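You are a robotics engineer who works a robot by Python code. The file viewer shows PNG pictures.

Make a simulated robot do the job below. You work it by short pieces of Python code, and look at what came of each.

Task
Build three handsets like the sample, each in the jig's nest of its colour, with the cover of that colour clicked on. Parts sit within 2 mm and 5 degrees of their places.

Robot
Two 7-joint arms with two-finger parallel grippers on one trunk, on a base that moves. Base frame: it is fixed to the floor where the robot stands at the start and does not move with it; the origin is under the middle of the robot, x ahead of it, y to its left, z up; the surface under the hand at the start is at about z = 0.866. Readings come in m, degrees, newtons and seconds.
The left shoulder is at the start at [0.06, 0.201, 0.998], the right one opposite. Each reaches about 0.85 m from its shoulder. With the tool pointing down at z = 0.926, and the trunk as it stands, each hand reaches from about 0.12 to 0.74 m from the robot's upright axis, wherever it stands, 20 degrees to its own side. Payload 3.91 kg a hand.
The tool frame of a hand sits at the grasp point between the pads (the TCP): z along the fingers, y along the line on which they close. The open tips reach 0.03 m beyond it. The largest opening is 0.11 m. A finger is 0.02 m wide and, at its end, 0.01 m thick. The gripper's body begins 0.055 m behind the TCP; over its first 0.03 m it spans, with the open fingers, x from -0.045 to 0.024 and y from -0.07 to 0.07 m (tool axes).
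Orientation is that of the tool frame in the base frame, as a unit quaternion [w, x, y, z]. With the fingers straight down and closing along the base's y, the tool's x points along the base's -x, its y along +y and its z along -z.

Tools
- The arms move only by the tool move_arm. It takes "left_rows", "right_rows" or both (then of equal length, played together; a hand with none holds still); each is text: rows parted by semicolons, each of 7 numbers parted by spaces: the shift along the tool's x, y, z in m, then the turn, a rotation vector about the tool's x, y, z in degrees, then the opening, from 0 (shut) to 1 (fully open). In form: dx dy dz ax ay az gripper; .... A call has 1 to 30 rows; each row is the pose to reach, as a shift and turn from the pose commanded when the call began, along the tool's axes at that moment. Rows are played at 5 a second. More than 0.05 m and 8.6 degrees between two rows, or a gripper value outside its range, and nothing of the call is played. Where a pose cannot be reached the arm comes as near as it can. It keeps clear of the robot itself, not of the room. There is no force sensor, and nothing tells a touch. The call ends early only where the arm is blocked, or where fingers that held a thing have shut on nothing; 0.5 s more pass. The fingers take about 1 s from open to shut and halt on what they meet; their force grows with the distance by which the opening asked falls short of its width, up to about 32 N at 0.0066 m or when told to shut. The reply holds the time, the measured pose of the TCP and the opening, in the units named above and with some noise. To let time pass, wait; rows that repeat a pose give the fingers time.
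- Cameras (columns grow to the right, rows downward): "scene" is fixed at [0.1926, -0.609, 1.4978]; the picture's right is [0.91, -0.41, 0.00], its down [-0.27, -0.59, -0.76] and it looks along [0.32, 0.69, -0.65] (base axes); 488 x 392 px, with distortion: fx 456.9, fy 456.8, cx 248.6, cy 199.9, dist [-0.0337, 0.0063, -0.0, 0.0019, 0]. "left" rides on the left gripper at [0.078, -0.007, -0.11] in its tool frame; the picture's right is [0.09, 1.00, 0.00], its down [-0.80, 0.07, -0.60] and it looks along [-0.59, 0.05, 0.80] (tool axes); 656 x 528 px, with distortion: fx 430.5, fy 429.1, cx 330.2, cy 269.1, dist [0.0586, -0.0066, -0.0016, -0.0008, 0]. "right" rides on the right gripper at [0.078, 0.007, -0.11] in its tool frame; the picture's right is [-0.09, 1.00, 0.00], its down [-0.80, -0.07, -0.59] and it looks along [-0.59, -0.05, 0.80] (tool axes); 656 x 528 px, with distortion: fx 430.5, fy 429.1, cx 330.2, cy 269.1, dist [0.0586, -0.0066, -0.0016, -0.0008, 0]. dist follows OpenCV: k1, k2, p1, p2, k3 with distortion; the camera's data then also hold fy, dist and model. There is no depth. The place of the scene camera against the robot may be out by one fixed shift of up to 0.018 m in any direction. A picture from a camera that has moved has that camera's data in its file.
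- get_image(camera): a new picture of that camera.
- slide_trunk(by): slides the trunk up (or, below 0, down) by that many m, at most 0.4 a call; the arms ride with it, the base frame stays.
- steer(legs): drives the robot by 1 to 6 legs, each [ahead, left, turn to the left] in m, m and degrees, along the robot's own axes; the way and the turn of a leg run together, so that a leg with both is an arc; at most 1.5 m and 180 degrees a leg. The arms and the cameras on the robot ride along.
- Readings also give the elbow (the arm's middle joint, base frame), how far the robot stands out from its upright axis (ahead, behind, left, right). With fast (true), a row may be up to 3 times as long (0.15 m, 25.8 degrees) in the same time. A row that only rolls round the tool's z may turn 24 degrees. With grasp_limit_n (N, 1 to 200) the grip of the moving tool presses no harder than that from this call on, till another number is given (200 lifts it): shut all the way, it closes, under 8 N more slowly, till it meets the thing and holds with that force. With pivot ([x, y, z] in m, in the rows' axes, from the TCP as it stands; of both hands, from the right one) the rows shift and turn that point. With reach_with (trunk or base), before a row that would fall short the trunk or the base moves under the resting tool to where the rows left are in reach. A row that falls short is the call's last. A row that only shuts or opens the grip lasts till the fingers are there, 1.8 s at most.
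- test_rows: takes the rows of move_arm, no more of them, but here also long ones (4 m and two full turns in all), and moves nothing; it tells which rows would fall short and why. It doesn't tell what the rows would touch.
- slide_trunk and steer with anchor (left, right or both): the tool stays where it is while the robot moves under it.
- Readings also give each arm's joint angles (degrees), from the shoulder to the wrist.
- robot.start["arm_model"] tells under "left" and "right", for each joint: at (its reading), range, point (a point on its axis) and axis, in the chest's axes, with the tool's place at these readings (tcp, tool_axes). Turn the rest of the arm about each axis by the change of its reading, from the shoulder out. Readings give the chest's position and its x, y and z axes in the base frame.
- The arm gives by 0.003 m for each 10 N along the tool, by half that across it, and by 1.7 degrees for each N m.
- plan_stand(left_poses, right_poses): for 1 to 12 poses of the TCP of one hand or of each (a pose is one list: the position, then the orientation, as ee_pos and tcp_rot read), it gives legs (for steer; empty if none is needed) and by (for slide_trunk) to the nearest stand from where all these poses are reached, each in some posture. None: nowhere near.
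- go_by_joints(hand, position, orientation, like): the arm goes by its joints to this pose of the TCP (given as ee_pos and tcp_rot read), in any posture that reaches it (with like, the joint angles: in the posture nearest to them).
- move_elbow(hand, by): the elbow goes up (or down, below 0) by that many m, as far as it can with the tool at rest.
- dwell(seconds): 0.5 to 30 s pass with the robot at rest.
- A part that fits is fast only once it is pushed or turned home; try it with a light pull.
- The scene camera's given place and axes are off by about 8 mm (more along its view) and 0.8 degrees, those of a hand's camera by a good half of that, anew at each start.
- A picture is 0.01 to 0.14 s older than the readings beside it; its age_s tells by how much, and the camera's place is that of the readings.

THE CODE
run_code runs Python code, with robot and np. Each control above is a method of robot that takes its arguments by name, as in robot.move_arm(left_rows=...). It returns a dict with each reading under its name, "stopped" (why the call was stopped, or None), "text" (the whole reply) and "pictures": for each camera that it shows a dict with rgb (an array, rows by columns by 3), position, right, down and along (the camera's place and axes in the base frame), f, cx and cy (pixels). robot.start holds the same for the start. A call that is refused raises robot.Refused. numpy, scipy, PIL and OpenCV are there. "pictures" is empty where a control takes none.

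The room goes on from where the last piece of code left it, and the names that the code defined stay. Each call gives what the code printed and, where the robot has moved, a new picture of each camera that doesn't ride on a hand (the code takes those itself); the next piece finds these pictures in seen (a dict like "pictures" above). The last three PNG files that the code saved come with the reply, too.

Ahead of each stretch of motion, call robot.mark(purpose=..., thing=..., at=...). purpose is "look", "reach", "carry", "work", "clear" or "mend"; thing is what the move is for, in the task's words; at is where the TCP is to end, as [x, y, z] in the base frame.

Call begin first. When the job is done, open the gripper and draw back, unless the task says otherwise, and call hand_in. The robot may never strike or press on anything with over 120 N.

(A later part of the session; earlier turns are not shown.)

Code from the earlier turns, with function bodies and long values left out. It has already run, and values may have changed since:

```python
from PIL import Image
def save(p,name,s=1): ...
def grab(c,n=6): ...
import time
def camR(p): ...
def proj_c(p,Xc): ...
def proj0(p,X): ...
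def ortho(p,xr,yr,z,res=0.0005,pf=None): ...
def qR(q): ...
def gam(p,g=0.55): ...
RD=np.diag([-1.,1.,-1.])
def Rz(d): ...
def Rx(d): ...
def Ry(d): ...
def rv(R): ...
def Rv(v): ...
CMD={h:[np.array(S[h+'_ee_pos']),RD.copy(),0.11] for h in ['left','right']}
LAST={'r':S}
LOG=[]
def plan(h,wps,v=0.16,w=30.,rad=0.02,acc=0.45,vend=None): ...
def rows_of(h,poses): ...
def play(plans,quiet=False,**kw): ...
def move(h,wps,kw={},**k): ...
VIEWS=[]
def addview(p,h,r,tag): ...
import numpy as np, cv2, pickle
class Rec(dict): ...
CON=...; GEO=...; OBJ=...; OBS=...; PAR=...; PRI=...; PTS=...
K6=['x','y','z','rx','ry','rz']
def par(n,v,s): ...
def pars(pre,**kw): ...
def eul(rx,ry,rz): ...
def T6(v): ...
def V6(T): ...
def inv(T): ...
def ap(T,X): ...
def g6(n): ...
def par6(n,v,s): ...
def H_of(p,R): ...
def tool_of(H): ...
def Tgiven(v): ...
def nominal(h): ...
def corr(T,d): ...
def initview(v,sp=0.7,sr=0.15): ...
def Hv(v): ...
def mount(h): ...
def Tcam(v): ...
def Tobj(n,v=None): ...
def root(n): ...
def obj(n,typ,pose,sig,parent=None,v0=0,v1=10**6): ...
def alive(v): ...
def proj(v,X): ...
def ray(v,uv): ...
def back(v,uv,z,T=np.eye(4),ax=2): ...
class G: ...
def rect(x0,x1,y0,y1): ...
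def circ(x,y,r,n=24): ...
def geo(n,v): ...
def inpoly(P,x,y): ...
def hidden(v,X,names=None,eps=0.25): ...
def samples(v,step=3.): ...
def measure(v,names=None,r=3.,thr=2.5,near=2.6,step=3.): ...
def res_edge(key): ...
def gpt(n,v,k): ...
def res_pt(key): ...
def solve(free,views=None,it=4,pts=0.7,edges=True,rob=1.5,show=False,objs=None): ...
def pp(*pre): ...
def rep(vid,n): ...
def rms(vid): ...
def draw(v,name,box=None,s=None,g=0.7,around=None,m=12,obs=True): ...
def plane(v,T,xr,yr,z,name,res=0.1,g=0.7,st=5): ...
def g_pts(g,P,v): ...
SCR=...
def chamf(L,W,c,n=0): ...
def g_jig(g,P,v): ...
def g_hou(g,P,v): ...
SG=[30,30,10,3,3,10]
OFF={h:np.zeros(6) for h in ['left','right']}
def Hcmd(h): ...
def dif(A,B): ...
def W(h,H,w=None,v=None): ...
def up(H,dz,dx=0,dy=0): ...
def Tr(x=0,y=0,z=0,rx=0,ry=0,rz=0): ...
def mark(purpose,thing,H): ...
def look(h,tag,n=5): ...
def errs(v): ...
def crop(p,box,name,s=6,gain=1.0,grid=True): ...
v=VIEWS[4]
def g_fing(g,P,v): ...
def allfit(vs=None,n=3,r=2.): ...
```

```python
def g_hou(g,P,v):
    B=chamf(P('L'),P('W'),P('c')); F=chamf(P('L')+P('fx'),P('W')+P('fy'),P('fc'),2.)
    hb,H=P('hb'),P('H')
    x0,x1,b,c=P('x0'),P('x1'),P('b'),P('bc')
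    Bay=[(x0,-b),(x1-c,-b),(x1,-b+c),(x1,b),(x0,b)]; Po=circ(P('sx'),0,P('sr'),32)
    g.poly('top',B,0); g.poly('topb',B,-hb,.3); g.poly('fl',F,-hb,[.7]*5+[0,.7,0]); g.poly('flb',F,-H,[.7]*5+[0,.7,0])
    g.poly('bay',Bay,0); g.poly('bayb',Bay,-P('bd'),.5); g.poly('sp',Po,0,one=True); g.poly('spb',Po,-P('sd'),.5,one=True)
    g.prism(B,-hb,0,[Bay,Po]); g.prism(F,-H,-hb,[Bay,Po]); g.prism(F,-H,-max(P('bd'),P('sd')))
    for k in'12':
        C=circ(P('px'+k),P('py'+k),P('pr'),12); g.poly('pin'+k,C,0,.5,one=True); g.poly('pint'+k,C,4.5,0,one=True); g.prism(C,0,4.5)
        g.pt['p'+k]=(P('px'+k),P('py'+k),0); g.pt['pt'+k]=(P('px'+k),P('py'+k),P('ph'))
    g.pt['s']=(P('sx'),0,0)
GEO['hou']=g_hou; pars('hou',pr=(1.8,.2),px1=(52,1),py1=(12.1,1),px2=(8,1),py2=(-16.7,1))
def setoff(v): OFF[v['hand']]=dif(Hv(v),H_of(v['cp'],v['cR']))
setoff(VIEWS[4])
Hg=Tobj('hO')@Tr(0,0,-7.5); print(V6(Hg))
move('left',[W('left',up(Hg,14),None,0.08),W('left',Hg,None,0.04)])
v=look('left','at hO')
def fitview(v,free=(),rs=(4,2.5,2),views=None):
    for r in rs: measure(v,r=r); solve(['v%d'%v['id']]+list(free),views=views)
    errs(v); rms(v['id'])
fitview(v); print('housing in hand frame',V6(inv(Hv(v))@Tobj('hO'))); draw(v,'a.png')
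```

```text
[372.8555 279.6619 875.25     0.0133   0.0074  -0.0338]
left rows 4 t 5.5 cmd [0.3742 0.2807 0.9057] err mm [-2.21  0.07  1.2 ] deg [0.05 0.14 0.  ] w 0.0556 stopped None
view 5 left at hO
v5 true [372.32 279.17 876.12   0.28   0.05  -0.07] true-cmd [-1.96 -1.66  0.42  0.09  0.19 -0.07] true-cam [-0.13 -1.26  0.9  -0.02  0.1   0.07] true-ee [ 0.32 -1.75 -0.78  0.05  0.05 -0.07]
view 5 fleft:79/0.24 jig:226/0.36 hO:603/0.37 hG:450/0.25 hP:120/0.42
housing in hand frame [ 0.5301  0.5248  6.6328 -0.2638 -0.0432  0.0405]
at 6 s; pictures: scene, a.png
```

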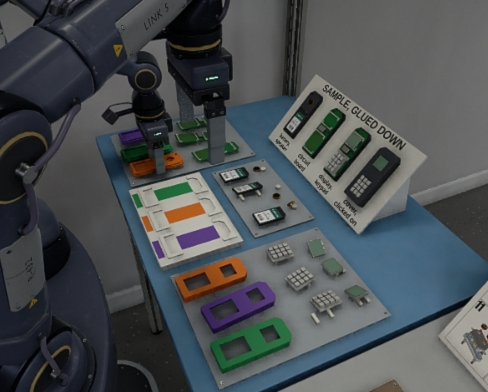

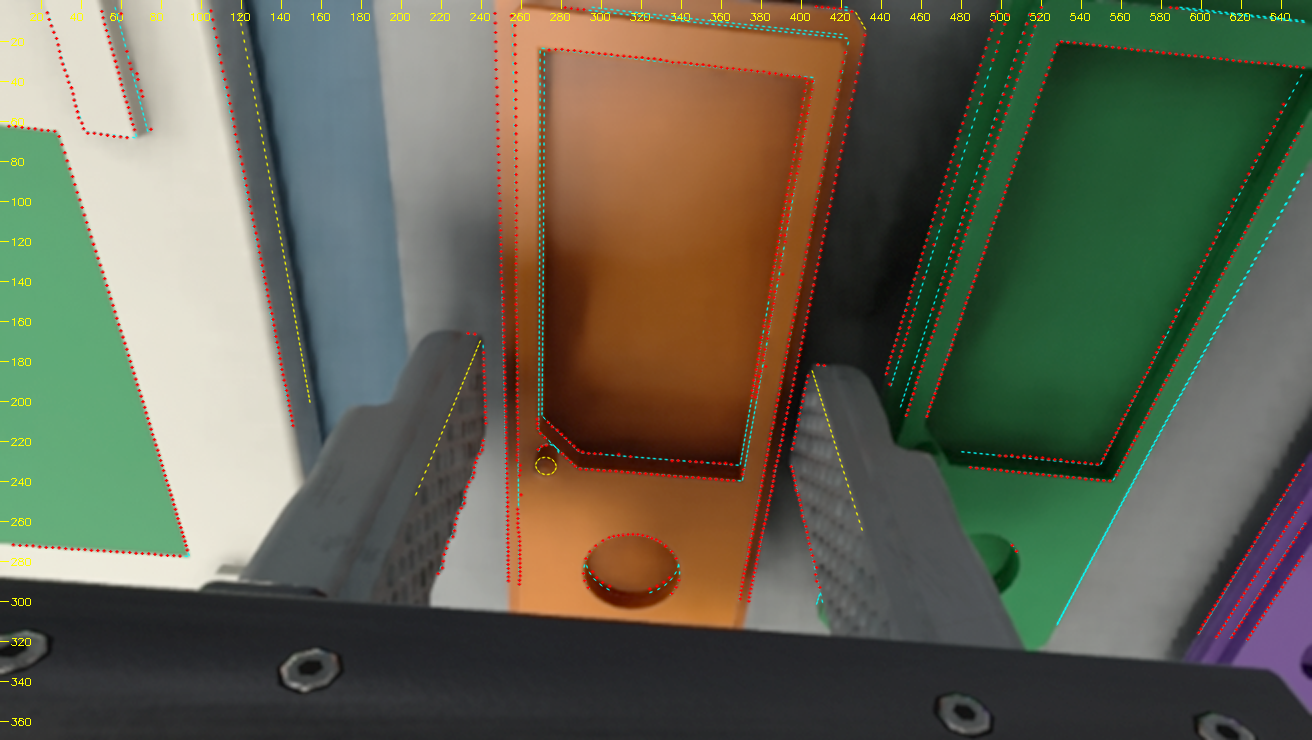

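```python
def g_fing(g,P,v):
    w=v['w']*500+P('dw')+PAR['v%d.dw'%v['id']]; a=P('a')
    for s,n in((-1,'R'),(1,'L')):
        g.seg('tip'+n,(-a+1.5,s*w,0),(a-1.5,s*w,0)); g.seg('far'+n,(a,s*w,2),(a+P('tap'),s*w,50))
        g.seg('end'+n,(-a,s*(w+.8),0),(-a,s*(w+3),0)); g.seg('near'+n,(-a,s*w,2),(-a-P('tap'),s*w,50),0)
        g.prism(rect(-a,a,s*w,s*(w+4)),0,90); g.prism(rect(-a-1.5,a+1,s*(w+3.5),s*(w+11.5)),-.5,90); g.prism(rect(-a-1.5,a+1,s*(w+3.5),s*(w+18)),20,90)
    g.prism(rect(-23.8,45,-90,90),85,130)
GEO['fing']=g_fing
allfit(n=2)
pp('mleft','fing','jig','jigm','hou','hO','hG','hP'); print(PAR['scrm.z'])
for i in (1,3,4,5): errs(VIEWS[i]); rms(i); rep(i,'fleft')
rep(5,'hO'); rep(5,'jig')
print('housing in hand frame',V6(inv(Hv(VIEWS[5]))@Tobj('hO')))
print(LAST['r']['text'])
```

```text
mleft: x=6.24(0.32) y=4.03(0.15) z=-0.35(0.48) rx=-0.25(0.04) ry=0.11(0.09) rz=0.22(0.04)
fing: a=9.57(0.04) dw=0.28(0.13) tap=-0.01(0.11)
jig: x=378.32(0.50) y=90.46(0.38) z=873.24(0.80) rx=-0.00(0.02) ry=-0.00(0.02) rz=-0.02(0.07)
jigm: p=79.84(0.15) a=39.76(0.08) b=19.81(0.04) s0=-86.00(4.00) s1=-74.42(0.16) sb=24.85(0.08) L=62.51(0.15) W=25.62(0.07) t=7.06(0.06) c=8.98(0.17) e=41.10(0.11) h=3.49(0.06) x0=-88.97(5.00) x1=77.10(0.17) y=125.07(0.24) ox=-0.07(0.06) tx=8.00(0.12)
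hou: L=59.06(0.14) W=22.11(0.05) c=7.82(0.11) fx=2.73(0.04) fy=2.80(0.03) fc=8.94(0.12) hb=3.76(0.05) H=8.35(0.07) x0=-54.25(0.13) x1=10.72(0.05) b=18.52(0.05) bc=7.00(0.06) bd=5.57(0.09) sx=34.07(0.09) sr=9.49(0.03) sd=5.55(0.13) px1=52.17(0.20) py1=12.23(0.16) px2=8.16(0.14) py2=-16.85(0.18) ph=4.00(2.00) pr=1.74(0.11)
hO: x=372.99(0.48) y=279.97(0.37) z=882.20(0.79) rx=0.02(0.05) ry=0.01(0.05) rz=-0.04(0.08)
hG: x=366.90(0.49) y=346.85(0.46) z=881.89(0.80) rx=0.02(0.05) ry=0.01(0.05) rz=-1.51(0.08)
hP: x=380.10(0.55) y=428.62(0.61) z=881.85(0.83) rx=0.01(0.05) ry=-0.00(0.05) rz=1.07(0.10)
865.5711105441227
v1 true [ 386.19  221.84 1097.56   -0.05    0.04   -0.  ] true-cmd [-0.31 -0.56 -0.04 -0.05  0.04 -0.  ] true-cam [ 0.2   0.17 -0.48 -0.1  -0.01  0.03] true-ee [-0.25 -0.5  -0.04  0.07 -0.08 -0.  ]
view 1 fleft:95/0.11 jig:447/0.10 hO:55/0.14 hG:88/0.14 hP:244/0.16
1 fleft tipR:14/-0.01 farR:32/0.01 endR:2/0.01 tipL:14/-0.09 farL:31/0.01 endL:2/-0.13
v3 true [ 336.07  245.32 1019.55   -0.07    0.29   -0.01] true-cmd [-1.93  0.32 -0.45 -0.07  0.29 -0.01] true-cam [ 0.14  0.44  0.13 -0.03  0.01  0.1 ] true-ee [-0.51 -1.92  0.85  0.05  0.06 -0.01]
view 3 fleft:83/0.25 jig:525/0.13 hO:219/0.21 hG:165/0.16 hP:357/0.18
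3 fleft tipR:13/-0.01 farR:25/-0.00 endR:2/0.29 tipL:11/0.21 farL:30/-0.13 endL:2/-0.08
v4 true [368.6  278.89 911.22  -0.2    0.1   -0.05] true-cmd [-1.4  -0.81 -0.78 -0.2   0.1  -0.05] true-cam [ 0.49  0.46 -0.19 -0.11 -0.11  0.14] true-ee [-0.54 -0.49  0.52  0.03 -0.01  0.07]
view 4 fleft:80/0.33 jig:369/0.15 hO:509/0.26 hG:392/0.18 hP:402/0.16
4 fleft tipR:13/0.04 farR:29/-0.07 endR:2/0.07 tipL:13/-0.05 farL:21/0.33 endL:2/0.24
v5 true [372.35 279.47 875.74   0.25   0.04  -0.09] true-cmd [-1.93 -1.36  0.04  0.06  0.18 -0.08] true-cam [-0.1  -0.96  0.53 -0.05  0.09  0.06] true-ee [ 0.35 -1.45 -1.16  0.02  0.04 -0.09]
view 5 fleft:82/0.24 jig:228/0.18 hO:643/0.32 hG:451/0.22 hP:141/0.21
5 fleft tipR:13/0.08 farR:29/-0.21 endR:2/-0.14 tipL:13/0.01 farL:23/0.04 endL:2/0.23
5 hO top0:91/0.11 top4:94/0.07 top5:4/0.10 fl0:97/0.35 fl4:97/-0.18 fl6:6/-0.19 bay0:3/-0.64 bay1:6/-0.13 bay2:27/-0.15 bay3:51/0.30 bay4:43/-0.41 bayb1:8/0.12 bayb2:15/0.05 bayb3:48/0.16 sp:38/-0.06 spb:12/0.20 pin2:3/-0.29
5 jig rG1:27/-0.08 rG2:70/-0.01 rG3:8/-0.12 bNG2:22/-0.23 bNG3:7/0.28 bNG4:20/0.30 uNG2:9/1.85 pl2:65/-0.23
housing in hand frame [ 0.6336  0.5307  6.4613 -0.2219 -0.025   0.0429]
t: 5.5
left_ee_pos: [0.372, 0.2808, 0.9069]
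left_tcp_rot: [0.0, 0.0, 1.0, 0.002]
left_grip_width: 0.0556
left_joint angles: [-1.2, 12.3, -8.3, 117.1, -24.1, 50.7, 8.4]
left_elbow: [0.1306, 0.3144, 1.3097]
right_ee_pos: [0.3688, -0.0803, 1.1838]
right_tcp_rot: [-0.001, 0.001, 1.0, 0.0]
right_grip_width: 0.11
right_joint angles: [-38.2, 14.0, 0.9, 76.3, -16.0, 102.2, 37.3]
right_elbow: [0.1238, -0.2653, 1.3234]
left joints allow a turn about the tool's z of: [190.0, -170.0]
trunk travel left (down, up): [-0.442, 0.148]
robot x, y, heading: [-0.0027, -0.0021, -0.0]
stands out: [0.421, 0.287, 0.377, 0.344]
chest position: [0.001, -0.0004, 0.9974]
chest axes: [[1.0, 0.0, -0.0014], [0.0, 1.0, -0.0004], [0.0014, 0.0004, 1.0]]
at 6 s; pictures: none, as the robot has not moved
```

```python
def move(h,wps,kw={},**k):
    pl=plan(h,wps,**k); t=robot.test_rows(**{h+'_rows':rows_of(h,pl)})['text']
    if 'every row is in reach' not in t: raise RuntimeError(t)
    return play({h:pl},**kw)
def grip(h,wps=None,force=15,w=0.,**k):
    pl=plan(h,wps,**k) if wps else []
    l=pl[-1] if pl else CMD[h]
    return play({h:pl+[(l[0],l[1],w/1e3)]},**({'grasp_limit_n':force} if force else {}))
CUR={}
def cur(n): return CUR.get(n,n)
def rebase(n,T,parent,sig):
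    """the part n is from the next view on at T in parent's frame"""
    o=cur(n); OBJ[o]['v1']=len(VIEWS)-1; k=1
    while '%s_%d'%(n,k) in OBJ: k+=1
    new='%s_%d'%(n,k); obj(new,OBJ[o]['type'],V6(T),sig,parent,len(VIEWS)); CUR[n]=new; return new
NY=dict(P=-1,O=0,G=1)
def nest(c): return Tobj('jig')@Tr(PAR['jigm.ox'],NY[c]*PAR['jigm.p'],PAR['hou.H'])
setoff(VIEWS[5])
Hg=Tobj('hO')@Tr(-.6,0,-7.3)
grip('left',[W('left',Hg,None,0.02)],15)
Th=Tr(.6,0,7.3); rebase('hO',Th,'left',[2,1,2,2,3,1])
Hp=nest('O')@inv(Th); mark('carry','orange housing',Hp)
move('left',[W('left',up(Hg,30)),W('left',up(Hp,32)),W('left',up(Hp,8),None,0.05)])
v=look('left','over nest O'); fitview(v,[cur('hO')],rs=(6,3,2)); pp(cur('hO')); print('part in nest frame',V6(inv(nest('O'))@Tobj(cur('hO'),v))); draw(v,'a.png')
```

```text
left rows 2 t 6.6 cmd [0.3742 0.2814 0.9049] err mm [-2.13 -0.16  1.74] deg [ 0.04 -0.18 -0.16] w 0.0494 stopped None
left rows 12 t 9.4 cmd [0.3795 0.0919 0.9122] err mm [-4.38 -2.15  0.55] deg [-0.05  0.18  0.06] w 0.0494 stopped None
view 6 left over nest O
v6 true [376.85  89.83 883.28  -0.24   0.02   0.04] true-cmd [-2.72 -1.98  1.03 -0.17  0.2  -0.02] true-cam [ 0.04 -0.89  0.25  0.    0.06  0.04] true-ee [ 1.75  0.19  0.48 -0.12  0.02 -0.08]
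view 6 fleft:54/0.38 jig:674/0.28 hO_1:607/0.24
hO_1: x=0.00(0.03) y=0.06(0.03) z=6.91(0.07) rx=0.00(0.27) ry=0.37(0.09) rz=0.01(0.03)
part in nest frame [-1.3847 -0.5425  8.5999 -0.2291  0.3892  0.0657]
at 9 s; pictures: scene, a.png
```

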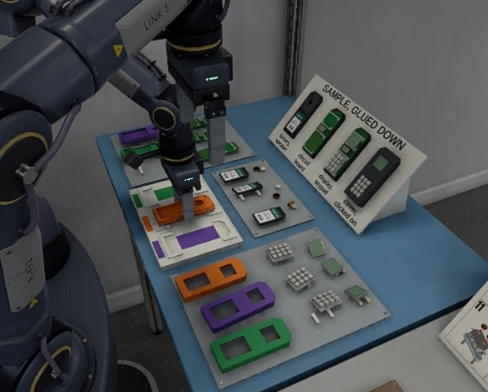

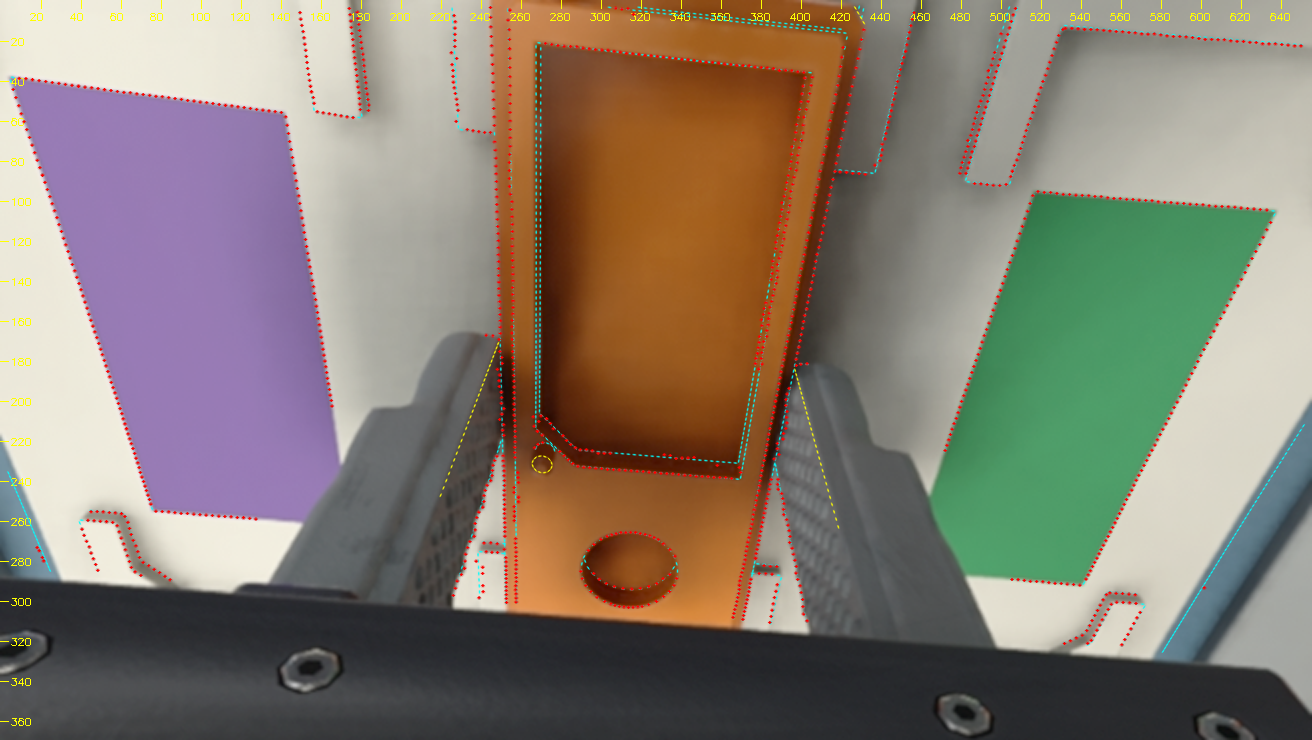

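```python
allfit([VIEWS[6]],n=2)
pp('mleft','jig','jigm',cur('hO')); v=VIEWS[6]; rep(6,'jig')
def rel(T,n,v): return V6(inv(T)@Tobj(cur(n),v))
print('part in nest frame',rel(nest('O'),'hO',v))
def inhand(n): return T6(g6(cur(n)))
setoff(v)
Hp=nest('O')@inv(inhand('hO'))
move('left',[W('left',up(Hp,4.5),None,0.02)])
v=look('left','rim nest O'); fitview(v,[cur('hO')]); pp(cur('hO')); print('part in nest frame',rel(nest('O'),'hO',v))
```

```text
mleft: x=6.20(0.29) y=4.01(0.13) z=-0.20(0.46) rx=-0.24(0.04) ry=0.12(0.08) rz=0.23(0.04)
jig: x=378.19(0.44) y=90.63(0.33) z=873.41(0.69) rx=-0.00(0.02) ry=-0.00(0.02) rz=-0.02(0.06)
jigm: p=79.80(0.14) a=39.76(0.07) b=19.83(0.04) s0=-86.01(4.00) s1=-74.37(0.14) sb=24.84(0.07) L=62.42(0.12) W=25.63(0.06) t=7.08(0.05) c=8.91(0.14) e=41.08(0.08) h=3.40(0.05) x0=-88.91(5.00) x1=77.09(0.16) y=125.06(0.22) ox=-0.01(0.04) tx=8.07(0.10)
hO_1: x=-0.05(0.28) y=0.05(0.04) z=7.03(0.54) rx=0.01(0.28) ry=0.40(0.13) rz=0.01(0.05)
6 jig rP0:70/0.01 rP1:17/-0.03 rP2:44/-0.10 rP3:42/0.00 bFP0:8/-0.15 bFP7:2/0.07 bFP8:8/0.08 bFP9:5/-0.16 uFP7:5/0.05 uFP8:8/0.11 uFP9:6/0.17 bNP2:18/-0.34 bNP3:7/-0.01 bNP4:17/-0.09 uNP2:18/0.22 bFO0:5/1.84 bFO2:6/1.05 bFO3:3/-0.17 bFO9:3/-0.14 uFO3:3/0.50 uFO9:3/0.22 bNO0:18/-0.09 bNO2:27/0.64 bNO3:5/0.69 bNO7:5/-0.37 rG0:41/-0.01 rG1:12/-0.02 rG2:66/-0.09 rG3:37/-0.11 bFG2:7/0.33 bFG3:4/-0.05 bFG4:8/-0.46 bFG5:1/-0.68 uFG3:5/0.33 uFG4:8/0.24 uFG5:4/0.36 bNG0:29/0.55 bNG5:38/0.21 bNG6:25/-0.11 bNG7:6/0.31 uNG0:24/0.12 pl0:4/-1.04 pl2:2/-0.01
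part in nest frame [-1.4112 -0.5354  8.4676 -0.2378  0.3834  0.0626]
left rows 2 t 10.2 cmd [0.3807 0.0923 0.9083] err mm [-3.44 -2.29  0.42] deg [-0.06 -0.01  0.  ] w 0.0494 stopped None
view 7 left rim nest O
v7 true [377.81  90.37 879.31  -0.01  -0.63   0.02] true-cmd [-3.22 -2.02  1.03 -0.18 -0.07  0.02] true-cam [-0.28  0.36 -0.24 -0.03  0.06  0.12] true-ee [ 0.21  0.31  0.61 -0.12 -0.06  0.01]
view 7 fleft:54/0.36 jig:679/0.20 hO_1:605/0.23
hO_1: x=-0.05(0.02) y=0.04(0.02) z=7.05(0.05) rx=0.04(0.19) ry=0.42(0.07) rz=0.01(0.02)
part in nest frame [-0.4999 -0.2227  4.5625  0.0316 -0.2094  0.0478]
at 10 s; pictures: scene
```

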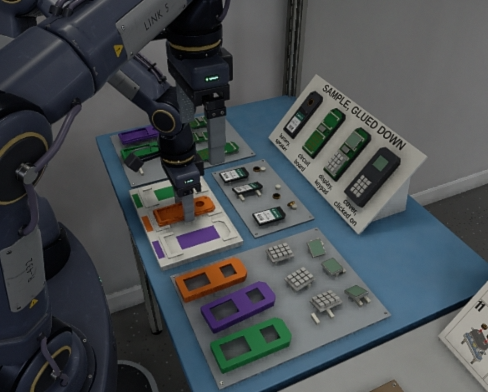

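```python
setoff(VIEWS[7])
Hp=nest('O')@inv(inhand('hO'))
move('left',[W('left',up(Hp,3.8),None,0.008),W('left',up(Hp,-.1),None,0.012)])
v=look('left','in nest O'); fitview(v,[cur('hO')]); pp(cur('hO')); print('part in nest frame',rel(nest('O'),'hO',v)); draw(v,'a.png',obs=False)
```

```text
left rows 3 t 11.0 cmd [0.3813 0.0925 0.9036] err mm [-1.02 -0.83  3.18] deg [ 0.09 -0.11  0.05] w 0.0494 stopped None
view 8 left in nest O
v8 true [380.14  89.66 877.02   0.17  -0.34  -0.01] true-cmd [-1.36 -2.94  3.4   0.03  0.01  0.04] true-cam [ 0.12  0.8   0.12  0.02  0.08 -0.  ] true-ee [-0.4  -2.16  0.22 -0.06  0.12 -0.01]
view 8 fleft:54/0.42 jig:420/0.31 hO_1:574/0.67
hO_1: x=-0.05(0.02) y=0.02(0.02) z=7.05(0.04) rx=0.18(0.17) ry=0.28(0.06) rz=0.02(0.02)
part in nest frame [ 1.8668 -0.9689  2.2651  0.3495 -0.0499  0.0296]
at 11 s; pictures: scene, a.png
```

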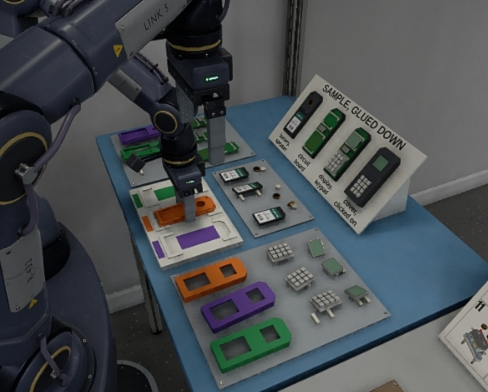

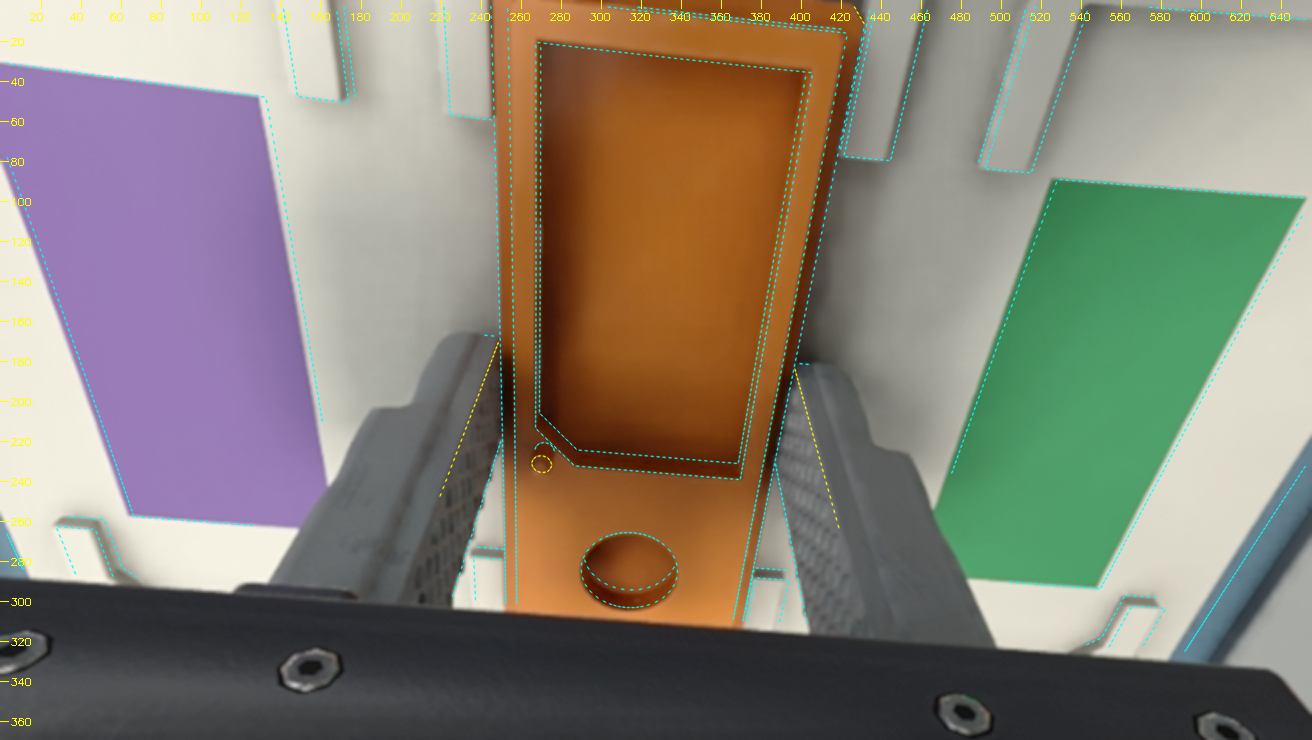

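```python
def gradimg(v):
    if 'gx' not in v:
        b=cv2.GaussianBlur(v['fl'],(0,0),.8); v['gx']=cv2.Sobel(b,cv2.CV_32F,1,0,ksize=1)/2; v['gy']=cv2.Sobel(b,cv2.CV_32F,0,1,ksize=1)/2
    return v['gx'],v['gy']
def score(v,uv,nr):
    gx,gy=gradimg(v); U=uv.astype(np.float32)
    a=cv2.remap(gx,U[...,0],U[...,1],cv2.INTER_LINEAR); b=cv2.remap(gy,U[...,0],U[...,1],cv2.INTER_LINEAR)
    return np.sqrt(np.linalg.norm(a*nr[None,:,0,None]+b*nr[None,:,1,None],axis=2))
def coarse(v,pre,names,rng=(3,3,3),st=.5):
    """grid search over the x,y,z of the pose pre, by the edges of names"""
    al,Sx=samples(v,4.); s=Sx[np.isin(Sx[:,0],[al.index(n) for n in names])&(Sx[:,10]>=.7)]
    if len(s)>500: s=s[np.random.RandomState(0).choice(len(s),500,replace=False)]
    def uvs():
        o=np.zeros((len(s),2))
        for n in names:
            m=s[:,0]==al.index(n)
            if m.any(): g=geo(n,v); e=s[m,1].astype(int); o[m]=proj(v,ap(Tobj(n,v),g.A[e]+(g.B-g.A)[e]*s[m,2:3]))
        return o
    u0=uvs(); J=[]
    for k in'xyz': a=PAR[pre+'.'+k]; PAR[pre+'.'+k]=a+.5; J.append((uvs()-u0)*2); PAR[pre+'.'+k]=a
    D=np.stack(np.meshgrid(*[np.arange(-r,r+.01,st) for r in rng]),-1).reshape(-1,3); nr=np.c_[-s[:,6],s[:,5]]
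    sc=np.concatenate([score(v,u0[None]+np.einsum('dk,knj->dnj',d,np.array(J)),nr).mean(1) for d in np.array_split(D,len(D)//2000+1)])
    d=D[np.argmax(sc)]
    for k,a in zip('xyz',d): PAR[pre+'.'+k]=PAR[pre+'.'+k]+a
    return d
def fitview(v,free=(),rs=(3,2,2),views=None,rng=(3,3,3),orng=(2,2,2),quiet=False):
    vn='v%d'%v['id']; al=alive(v)
    st=[n for n in al if root(n) is None and n not in free and OBJ[n]['type']!='scrm']
    if rng: coarse(v,vn,st,rng)
    for n in free:
        if n in al and orng: coarse(v,n,[n],orng)
    for r in rs: measure(v,r=r); solve([vn]+list(free),views=views)
    if not quiet: errs(v); rms(v['id'])
v=VIEWS[8]
for k in K6: PAR['v8.'+k]=0.
fitview(v,[cur('hO')],orng=None); pp(cur('hO')); print('part in nest frame',rel(nest('O'),'hO',v)); draw(v,'a.png',obs=False)
for v in VIEWS[3:]: errs(v)
print(LAST['r']['text'])
```

```text
v8 true [380.18  90.66 876.9    0.15  -0.4   -0.01] true-cmd [-1.33 -1.94  3.28  0.01 -0.05  0.04] true-cam [ 0.15  1.8   0.   -0.01  0.02 -0.  ] true-ee [-0.36 -1.16  0.1  -0.08  0.06 -0.01]
view 8 fleft:54/0.38 jig:662/0.19 hO_1:572/0.67
hO_1: x=-0.05(0.02) y=0.02(0.02) z=7.05(0.04) rx=0.24(0.17) ry=0.28(0.06) rz=0.02(0.02)
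part in nest frame [ 1.8948  0.0347  2.1452  0.3905 -0.1098  0.0281]
v3 true [ 336.1   245.42 1019.53   -0.06    0.3    -0.  ] true-cmd [-1.9   0.42 -0.47 -0.06  0.3  -0.  ] true-cam [ 0.17  0.54  0.11 -0.03  0.02  0.1 ] true-ee [-0.48 -1.82  0.83  0.05  0.07 -0.  ]
v4 true [368.56 279.04 911.2   -0.21   0.09  -0.06] true-cmd [-1.44 -0.66 -0.8  -0.21  0.09 -0.06] true-cam [ 0.45  0.6  -0.2  -0.13 -0.12  0.13] true-ee [-0.58 -0.34  0.5   0.01 -0.02  0.06]
v5 true [372.31 279.61 875.72   0.22   0.01  -0.1 ] true-cmd [-1.97 -1.22  0.02  0.04  0.15 -0.1 ] true-cam [-0.14 -0.82  0.5  -0.07  0.07  0.05] true-ee [ 0.31 -1.31 -1.19 -0.    0.01 -0.1 ]
v6 true [376.82  90.02 883.23  -0.25  -0.02   0.03] true-cmd [-2.75 -1.8   0.99 -0.18  0.16 -0.03] true-cam [ 0.01 -0.71  0.2  -0.01  0.02  0.03] true-ee [ 1.72  0.38  0.43 -0.13 -0.02 -0.09]
v7 true [377.81  90.37 879.31  -0.01  -0.63   0.02] true-cmd [-3.22 -2.02  1.03 -0.18 -0.07  0.02] true-cam [-0.28  0.36 -0.24 -0.03  0.06  0.12] true-ee [ 0.21  0.31  0.61 -0.12 -0.06  0.01]
v8 true [380.18  90.66 876.9    0.15  -0.4   -0.01] true-cmd [-1.33 -1.94  3.28  0.01 -0.05  0.04] true-cam [ 0.15  1.8   0.   -0.01  0.02 -0.  ] true-ee [-0.36 -1.16  0.1  -0.08  0.06 -0.01]
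t: 11.0
left_ee_pos: [0.3803, 0.0917, 0.9068]
left_tcp_rot: [0.004, 0.0, 1.0, 0.002]
left_grip_width: 0.0494
left_joint angles: [-22.8, 25.4, 1.9, 113.9, -24.9, 51.7, 41.9]
left_elbow: [0.193, 0.2529, 1.3052]
right_ee_pos: [0.3686, -0.0808, 1.1838]
right_tcp_rot: [-0.001, 0.001, 1.0, 0.0]
right_grip_width: 0.11
right_joint angles: [-38.1, 14.0, 0.9, 76.3, -16.0, 102.2, 37.3]
right_elbow: [0.1238, -0.2653, 1.3234]
left joints allow a turn about the tool's z of: [250.0, -210.0]
trunk travel left (down, up): [-0.442, 0.148]
robot x, y, heading: [-0.0027, -0.0021, -0.0]
stands out: [0.435, 0.287, 0.321, 0.345]
chest position: [0.0007, -0.0008, 0.9975]
chest axes: [[1.0, 0.0, -0.0011], [0.0, 1.0, 0.0], [0.0011, 0.0, 1.0]]
at 11 s; pictures: a.png
```

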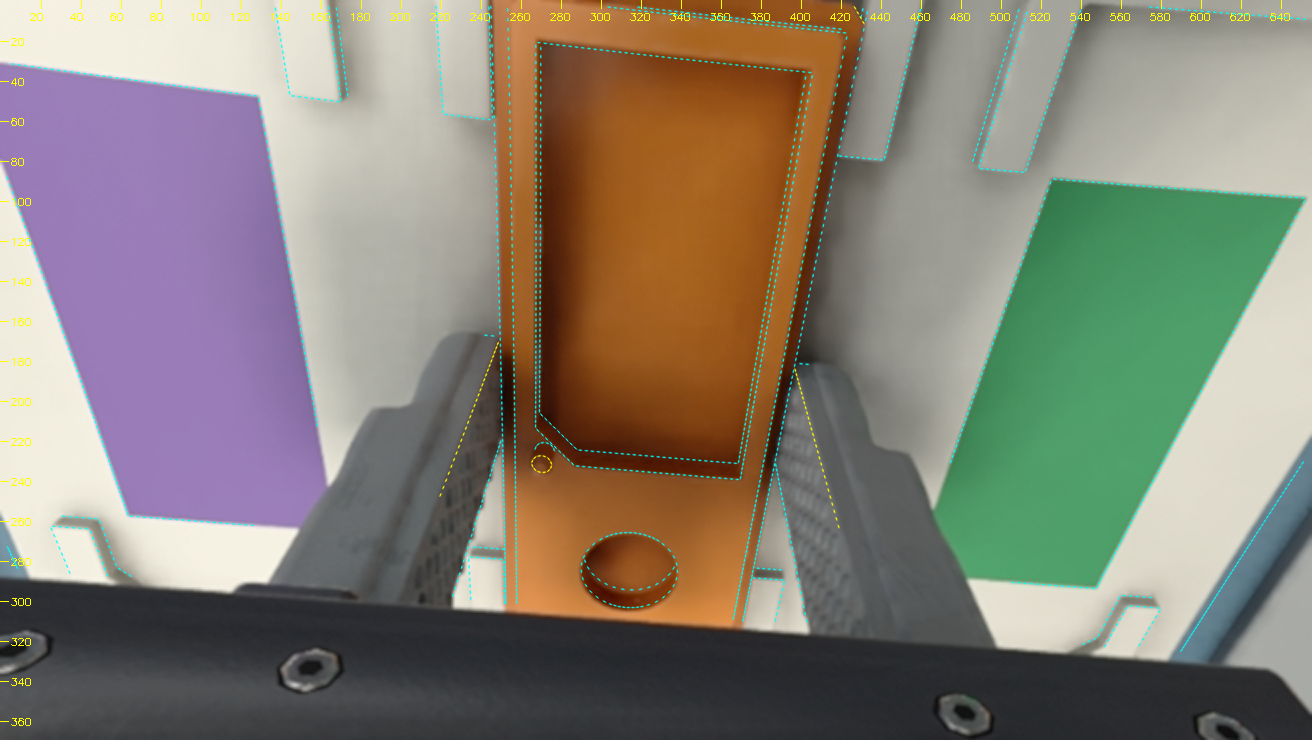

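```python
def split(n,v,sig=[1,1,1,2,3,1]):
    o=cur(n); new=rebase(n,T6(g6(o)),OBJ[o]['parent'],sig); OBJ[o]['v1']=v['id']-1; OBJ[new]['v0']=v['id']; OBS.pop((v['id'],o),None); return new
v=VIEWS[8]; n=split('hO',v); fitview(v,[n],rng=None,orng=None); pp(n); print(rel(nest('O'),'hO',v))
for l in LOG: print(l[1],l[2],np.round(rv(l[3]@RD),2),np.round(l[4]*1e3,2),np.round(l[5],2))
for v in VIEWS[3:]: print(v['id'],v['age_s'],np.round(dif(v['H0'],H_of(v['cp'],v['cR'])),2))
print({k:(x if k!='rgb' else 0) for k,x in seen['scene'].items()})
```

```text
v8 true [380.18  90.65 876.9    0.16  -0.4   -0.01] true-cmd [-1.33 -1.95  3.28  0.02 -0.05  0.04] true-cam [0.16 1.79 0.   0.   0.02 0.  ] true-ee [-0.36 -1.17  0.09 -0.07  0.06 -0.01]
view 8 fleft:54/0.41 jig:663/0.19 hO_2:547/0.20
hO_2: x=-0.27(0.03) y=0.02(0.03) z=7.14(0.07) rx=0.29(0.29) ry=-1.50(0.11) rz=-0.05(0.03)
[ 1.6735  0.0238  2.2337  0.4546 -1.8934 -0.0371]
2.4 [0.338 0.245 1.05 ] [0. 0. 0.] [-1.3  2.3 -1.3] [-0.11  0.23  0.  ]
4.3 [0.37   0.2797 0.942 ] [0. 0. 0.] [-0.8 -0.2 -1.3] [-0.23  0.11 -0.11]
5.5 [0.3742 0.2807 0.9057] [ 0.18 -0.14 -0.  ] [-2.21  0.07  1.2 ] [0.05 0.14 0.  ]
6.6 [0.3742 0.2814 0.9049] [-0.04 -0.16  0.04] [-2.13 -0.16  1.74] [ 0.04 -0.18 -0.16]
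9.4 [0.3795 0.0919 0.9122] [-0.07 -0.18  0.06] [-4.38 -2.15  0.55] [-0.05  0.18  0.06]
10.2 [0.3807 0.0923 0.9083] [ 0.17 -0.56 -0.  ] [-3.44 -2.29  0.42] [-0.06 -0.01  0.  ]
11.0 [0.3813 0.0925 0.9036] [ 0.14 -0.35 -0.05] [-1.02 -0.83  3.18] [ 0.09 -0.11  0.05]
3 0.04 [-2.07 -0.12 -0.58 -0.03  0.28 -0.1 ]
4 0.032 [-1.9  -1.26 -0.6  -0.09  0.21 -0.19]
5 0.047 [-1.83 -0.4  -0.48  0.12  0.09 -0.14]
6 0.048 [-2.76 -1.09  0.78 -0.17  0.13 -0.06]
7 0.018 [-2.93 -2.38  1.27 -0.15 -0.13 -0.1 ]
8 0.038 [-1.48 -3.74  3.27  0.02 -0.07  0.04]
{'position': array([ 0.1926, -0.609 ,  1.4978]), 'right': array([ 0.9099, -0.4148,  0.    ]), 'down': array([-0.2679, -0.5875, -0.7636]), 'along': array([ 0.3168,  0.6948, -0.6457]), 'f': 456.9, 'cx': 248.6, 'cy': 199.9, 'fy': 456.8, 'dist': array([-0.0337,  0.0063, -0.    ,  0.0019,  0.    ]), 'model': 'radial', 'age_s': 0.061, 'rgb': 0}
at 11 s; pictures: none, as the robot has not moved
```

```python
JL=[]
_play=play
def play(plans,quiet=False,**kw):
    c0={h:[np.copy(a) for a in CMD[h]] for h in plans}; r0=LAST['r']
    r=_play(plans,**kw)
    for h in plans:
        JL.append(dict(h=h,c0=c0[h],plan=plans[h],q0=np.array(r0[h+'_joint angles']),q=np.array(r[h+'_joint angles']),elbow=r[h+'_elbow'],chest=r['chest position'],axes=r['chest axes'],t=r['t'],nv=len(VIEWS)))
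        print('   q',r[h+'_joint angles'],'elbow',r[h+'_elbow'],'chest',r['chest position'])
    return r
mark('carry','orange housing',nest('O')@Tr(0,0,-7))
p,R,g=CMD['left']
move('left',[(p+[-0.0017,0,0.0006],R,None,0.005)])
v=look('left','in nest O 2'); n=split('hO',v); fitview(v,[n],orng=(1,1,1)); pp(n); print('part in nest frame',rel(nest('O'),'hO',v))
```

```text
left rows 2 t 11.7 cmd [0.3796 0.0925 0.9042] err mm [-1.22 -1.83  0.08] deg [-0.02  0.35  0.05] w 0.0494 stopped None
   q [-22.8, 25.4, 1.9, 114.1, -24.6, 51.9, 41.8] elbow [0.193, 0.2529, 1.3052] chest [0.0011, -0.0008, 0.9973]
view 9 left in nest O 2
v9 true [378.16  90.7  876.01   0.11  -0.01   0.05] true-cmd [-1.65 -1.9   1.79 -0.03  0.34  0.1 ] true-cam [ 0.87  0.87  0.86 -0.07 -0.07  0.19] true-ee [-0.24 -0.06  1.71 -0.01 -0.01  0.05]
view 9 fleft:54/0.41 jig:668/0.20 hO_3:545/0.21
hO_3: x=-0.23(0.03) y=0.02(0.03) z=7.17(0.07) rx=0.31(0.29) ry=-1.14(0.11) rz=-0.05(0.03)
part in nest frame [-0.2574  0.0778  1.3806  0.4177 -1.1517  0.0141]
at 12 s; pictures: scene
```

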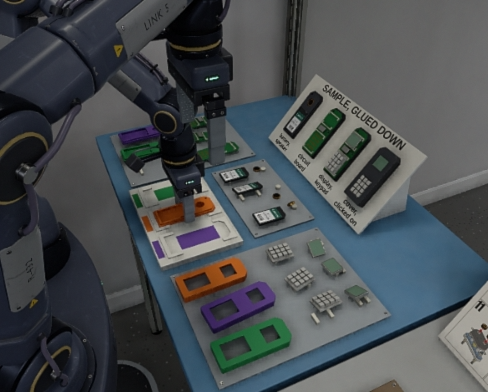

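```python
def release(h,w,wps=None,**k):
    pl=plan(h,wps,**k) if wps else []
    l=pl[-1] if pl else CMD[h]
    return play({h:pl+[(l[0],l[1],w/1e3)]})
def here(h,dz=0,dx=0,dy=0,w=None,v=None):
    o=(CMD[h][0]+np.array([dx,dy,dz])/1e3,CMD[h][1],None if w is None else w/1e3); return o if v is None else o+(v,)
mark('clear','orange housing',up(Hcmd('left'),-1))
release('left',60,[here('left',-1,v=0.01)])
rebase('hO',nest('O'),None,[.5,.5,.3,.1,.1,.5])
OFF['left']=np.array([-1.7,-1.1,-0.1,0,0.1,-0.05])
Hg=Tobj('hG')@Tr(0,0,-7.3); mark('reach','green housing',Hg)
move('left',[here('left',32),W('left',up(Hg,32)),W('left',up(Hg,8),None,0.06)])
v=look('left','over hG'); fitview(v,['hG'],orng=None); pp('hG'); print('part in hand frame',rel(Hv(v),'hG',v))
```

```text
left rows 2 t 12.6 cmd [0.3796 0.0925 0.9032] err mm [-1.22 -2.43  1.18] deg [-0.14  0.12  0.05] w 0.0594 stopped None
   q [-22.8, 25.5, 1.9, 114.3, -24.8, 51.3, 42.0] elbow [0.193, 0.2529, 1.3052] chest [0.0009, -0.001, 0.9974]
left rows 13 t 15.5 cmd [0.3685 0.3481 0.9127] err mm [-3.38  1.09 -0.14] deg [-0.25 -0.03 -0.14] w 0.0595 stopped None
   q [6.5, 9.8, -12.4, 113.2, -21.3, 52.6, -7.8] elbow [0.1183, 0.3205, 1.3078] chest [0.0009, -0.0002, 0.9974]
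view 10 left over hG
v10 true [364.84 347.59 884.5   -0.31  -0.13  -1.63] true-cmd [-3.68 -0.53  1.77 -0.34 -0.03 -0.16] true-cam [ 0.15  0.89  0.5  -0.12 -0.03  0.08] true-ee [-0.32 -1.49  1.9  -0.09 -0.01 -0.02]
view 10 fleft:88/0.26 jig:12/0.45 hG:525/0.34 hP:504/0.27
hG: x=366.81(0.02) y=346.98(0.03) z=882.03(0.05) rx=0.01(0.04) ry=-0.01(0.04) rz=-1.52(0.03)
part in hand frame [ 1.9742 -0.5427 -2.4801  0.3209  0.1213  0.1063]
at 16 s; pictures: scene
```

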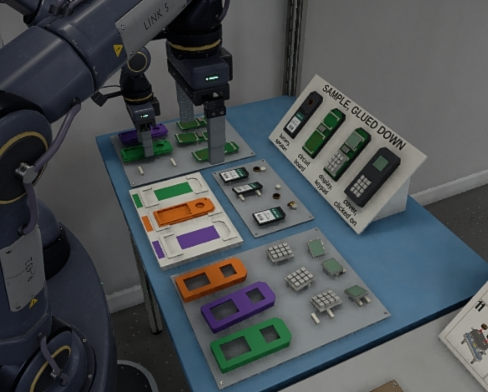

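```python
def WK(h,H,w=None,v=None,tol=0.45):
    """like W, but keeps the commanded orientation where it is near enough"""
    o=list(W(h,H,w,v))
    if np.abs(rv(o[1]@CMD[h][1].T)).max()<tol: o[1]=CMD[h][1]
    return tuple(o)
setoff(VIEWS[10])
Hg=Tobj('hG')@Tr(-1,0,-7.3)
grip('left',[WK('left',Hg,None,0.025)],15)
rebase('hG',Tr(1,0,7.3),'left',[2,1,2,2,3,1])
v=look('left','held hG'); fitview(v,[cur('hG')]); pp(cur('hG'))
setoff(v)
Hp=nest('G')@inv(inhand('hG')); mark('carry','green housing',Hp)
move('left',[here('left',30),W('left',up(Hp,32)),W('left',up(Hp,8),None,0.05)])
v=look('left','over nest G'); n=split('hG',v); fitview(v,[n]); pp(n); print('part in nest frame',rel(nest('G'),'hG',v)); draw(v,'a.png',obs=False)
```

```text
left rows 4 t 17.6 cmd [0.3695 0.3474 0.903 ] err mm [-2.8   0.05  0.24] deg [ 0.21 -0.03 -0.14] w 0.0494 stopped None
   q [6.5, 11.1, -12.6, 113.8, -21.9, 50.6, -6.9] elbow [0.1252, 0.3241, 1.3045] chest [0.0009, -0.0003, 0.9974]
view 11 left held hG
v11 true [366.42 346.54 874.7    0.12  -0.13  -1.6 ] true-cmd [-3.13 -0.82  1.73  0.09 -0.04 -0.14] true-cam [-0.99  0.25  0.59 -0.14 -0.07  0.04] true-ee [-0.34 -0.98  1.5  -0.12 -0.01  0.  ]
view 11 fleft:52/0.50 hP:604/0.23 hG_1:572/0.29
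hG_1: x=0.06(0.03) y=-0.06(0.03) z=8.07(0.08) rx=0.91(0.30) ry=-0.02(0.11) rz=0.09(0.03)
left rows 11 t 20.2 cmd [0.3813 0.1717 0.91  ] err mm [-3.81 -0.51  0.12] deg [ 0.09  0.17 -0.14] w 0.0494 stopped None
   q [-13.4, 18.0, -1.8, 117.0, -23.3, 51.7, 27.3] elbow [0.1599, 0.288, 1.3082] chest [0.0011, -0.0006, 0.9974]
view 12 left over nest G
v12 true [378.12 170.56 880.93  -1.02   0.33   0.09] true-cmd [-3.16 -0.62  0.94 -0.02  0.28  0.07] true-cam [ 0.28  0.35  0.64 -0.09  0.1   0.1 ] true-ee [ 0.74 -0.16  0.82 -0.1   0.11  0.21]
view 12 fleft:53/0.34 jig:194/0.94 hO_4:480/0.36 hG_2:574/0.28
hG_2: x=0.14(0.03) y=0.02(0.03) z=7.94(0.07) rx=0.32(0.29) ry=-0.09(0.11) rz=0.02(0.03)
part in nest frame [ 0.0894  0.2998  7.0713 -0.7022  0.249   0.1379]
at 20 s; pictures: scene, a.png
```

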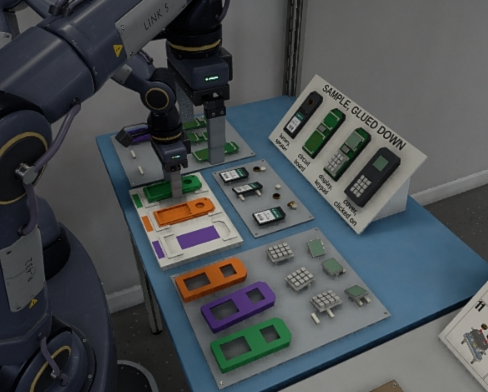

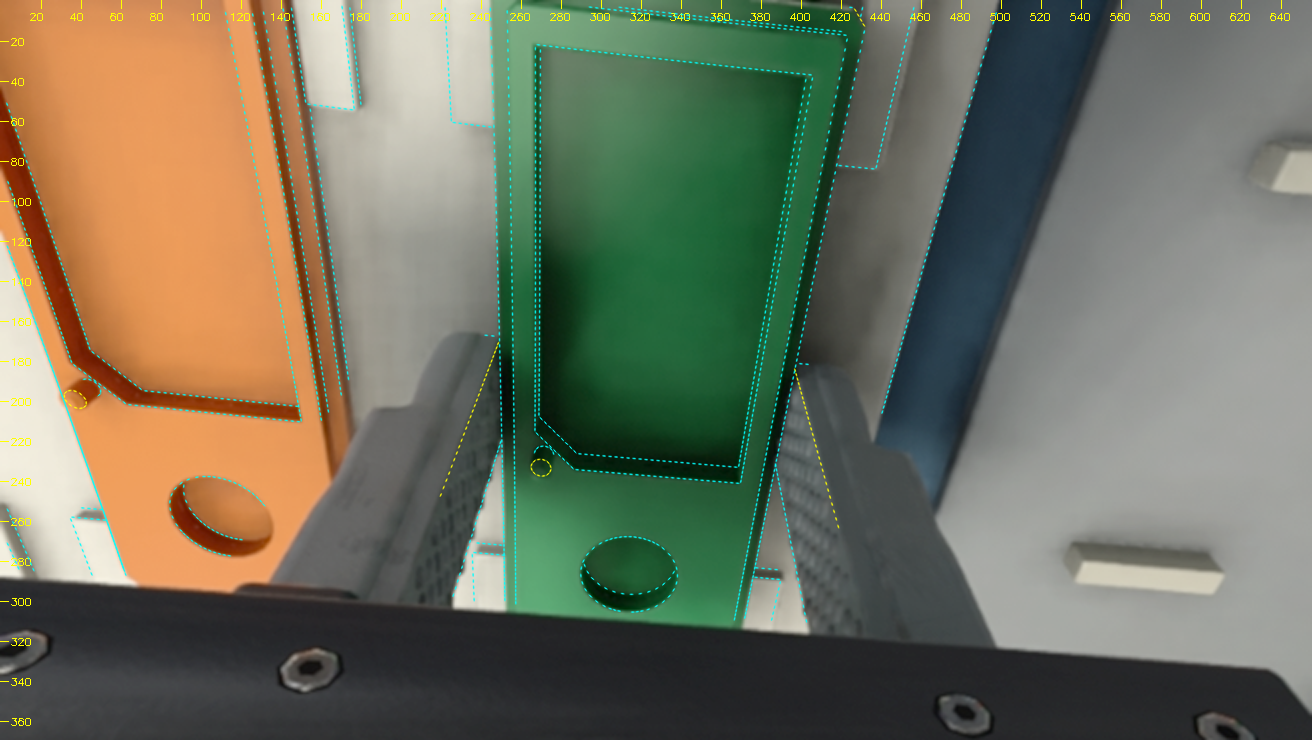

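```python
def g_tray(g,P,v):
    for n in 'lmr':
        R=rect(P(n+'x0'),P(n+'x1'),P(n+'y0'),P(n+'y1')); g.poly(n,R,P('z'),.7); g.poly(n+'b',R,P('z')-P('t'),.3); g.prism(R,P('z')-P('t'),P('z'))
GEO['traym']=g_tray
J=Tobj('jig'); sc={k:ap(inv(J),np.array([PAR['scrm.%sx'%k],PAR['scrm.%sy'%k],PAR['scrm.z']])) for k in SCR}; print(sc)
pars('traym',z=(-8,1),t=(2,.5),lx0=(sc['lNR'][0]-8,2),lx1=(sc['lFR'][0]+8,2),ly0=(sc['lNR'][1]-8,2),ly1=(sc['lNR'][1]+233,4),mx0=(sc['mNR'][0]-8,2),mx1=(sc['mFR'][0]+8,2),my0=(sc['mNR'][1]-8,2),my1=(sc['mNL'][1]+8,2),rx0=(sc['lNR'][0]-8,2),rx1=(sc['lFR'][0]+8,2),ry0=(sc['rFR'][1]-8,2),ry1=(sc['rFL'][1]+8,2))
obj('tray','traym',None,None,'jig')
for r in (4,2):
    for v in VIEWS: measure(v,['tray'],r=r)
    solve(['traym'])
pp('traym')
par('hO_4.z',PAR['jig.z']+PAR['hou.H'],5); CON['hO']=lambda:(PAR['hO_4.z']-PAR['jig.z']-PAR['hou.H'])/.03
for n in ['hO_1','hO_2','hO_3','hG_1','hG_2']: PRI[n+'.rx']=(0,.2)
t0=time.time(); allfit([VIEWS[12]],n=2); print(time.time()-t0)
v=VIEWS[12]; pp('mleft','jig','jigm','traym','hou','hO_4',cur('hG')); rep(12,'jig'); rep(12,'tray'); rep(12,'hO_4'); errs(v); print('part in nest frame',rel(nest('G'),'hG',v))
draw(VIEWS[1],'a.png')
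```

```text
{'mNR': array([ 111.7034, -112.5102,   -7.7185]), 'mNL': array([111.5815, 112.55  ,  -7.7126]), 'mFR': array([ 236.5355, -113.2573,   -7.7245]), 'mFL': array([237.0656, 112.4648,  -7.7186]), 'lFR': array([227.785 , 152.1141,  -7.7171]), 'lNR': array([-72.8407, 151.9703,  -7.7028]), 'rFL': array([ 227.34  , -151.4332,   -7.725 ]), 'rFR': array([ 226.8025, -376.9583,   -7.731 ])}
traym: z=-8.81(0.04) t=2.30(0.31) lx0=-80.84(2.00) lx1=234.14(0.18) ly0=144.61(0.03) ly1=383.62(0.05) mx0=105.92(0.94) mx1=243.98(0.14) my0=-119.45(0.18) my1=119.37(0.18) rx0=-79.21(0.57) rx1=233.86(0.18) ry0=-383.63(0.13) ry1=-145.26(0.10)
2.5886647701263428
mleft: x=6.16(0.21) y=4.04(0.09) z=-0.06(0.33) rx=-0.24(0.03) ry=0.12(0.05) rz=0.21(0.03)
jig: x=378.12(0.25) y=90.30(0.21) z=873.24(0.40) rx=-0.00(0.02) ry=-0.00(0.02) rz=-0.08(0.05)
jigm: p=79.82(0.09) a=39.80(0.05) b=19.85(0.02) s0=-86.01(4.00) s1=-74.42(0.10) sb=24.86(0.07) L=62.43(0.08) W=25.66(0.04) t=7.11(0.03) c=8.87(0.12) e=41.12(0.05) h=3.36(0.03) x0=-88.75(5.00) x1=77.16(0.12) y=125.07(0.15) ox=0.03(0.03) tx=8.10(0.09)
traym: z=-9.06(0.06) t=2.28(0.31) lx0=-80.85(2.00) lx1=234.54(0.40) ly0=144.88(0.17) ly1=384.19(0.48) mx0=106.07(0.97) mx1=244.38(0.37) my0=-119.62(0.26) my1=119.51(0.28) rx0=-79.40(0.69) rx1=234.44(0.44) ry0=-384.29(0.55) ry1=-145.38(0.21)
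hou: L=59.14(0.09) W=22.17(0.03) c=7.84(0.11) fx=2.79(0.03) fy=2.78(0.01) fc=8.94(0.11) hb=3.84(0.04) H=8.40(0.06) x0=-54.42(0.08) x1=10.73(0.04) b=18.58(0.03) bc=7.07(0.04) bd=5.71(0.05) sx=34.09(0.06) sr=9.53(0.02) sd=5.68(0.07) px1=52.30(0.15) py1=12.26(0.14) px2=8.13(0.10) py2=-16.95(0.10) ph=4.00(2.00) pr=1.80(0.07)
hO_4: x=377.85(0.26) y=89.93(0.21) z=881.65(0.40) rx=-0.07(0.09) ry=0.02(0.09) rz=-0.03(0.09)
hG_2: x=0.22(0.17) y=0.05(0.03) z=7.87(0.33) rx=0.07(0.16) ry=-0.17(0.12) rz=-0.01(0.04)
12 jig bFP2:5/-0.08 uFP2:11/-0.14 bFO0:8/0.47 bFO9:4/-0.07 uFO9:3/0.29 bNO2:17/-0.00 bNO3:6/-0.26 bNO4:15/0.06 uNO2:17/0.84 bFG0:6/0.39 bFG2:6/-0.47 bFG3:4/0.42 bFG9:4/0.18 uFG3:3/0.49 uFG9:4/0.29 bNG0:15/-1.68 bNG2:21/0.69 bNG3:5/0.36 bNG7:5/-1.20 pl2:61/0.28
12 tray lb0:20/0.19
12 hO_4 top0:1/0.51 top4:61/0.10 topb4:59/0.19 fl4:56/-0.72 flb4:42/0.10 bay0:34/-0.56 bay1:6/0.16 bay2:27/0.03 bay3:65/-0.73 bayb0:44/0.09 bayb1:10/0.03 bayb2:24/-0.06 sp:34/-0.08 spb:15/0.03 pin2:2/-0.13
v12 true [377.94 170.   881.01  -0.86   0.45   0.02] true-cmd [-3.34 -1.19  1.02  0.14  0.39 -0.  ] true-cam [ 0.11 -0.21  0.72  0.07  0.22  0.03] true-ee [ 0.56 -0.72  0.91  0.06  0.22  0.13]
part in nest frame [-0.0435  0.043   7.234  -0.7837  0.2816  0.0981]
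at 20 s; pictures: a.png
```

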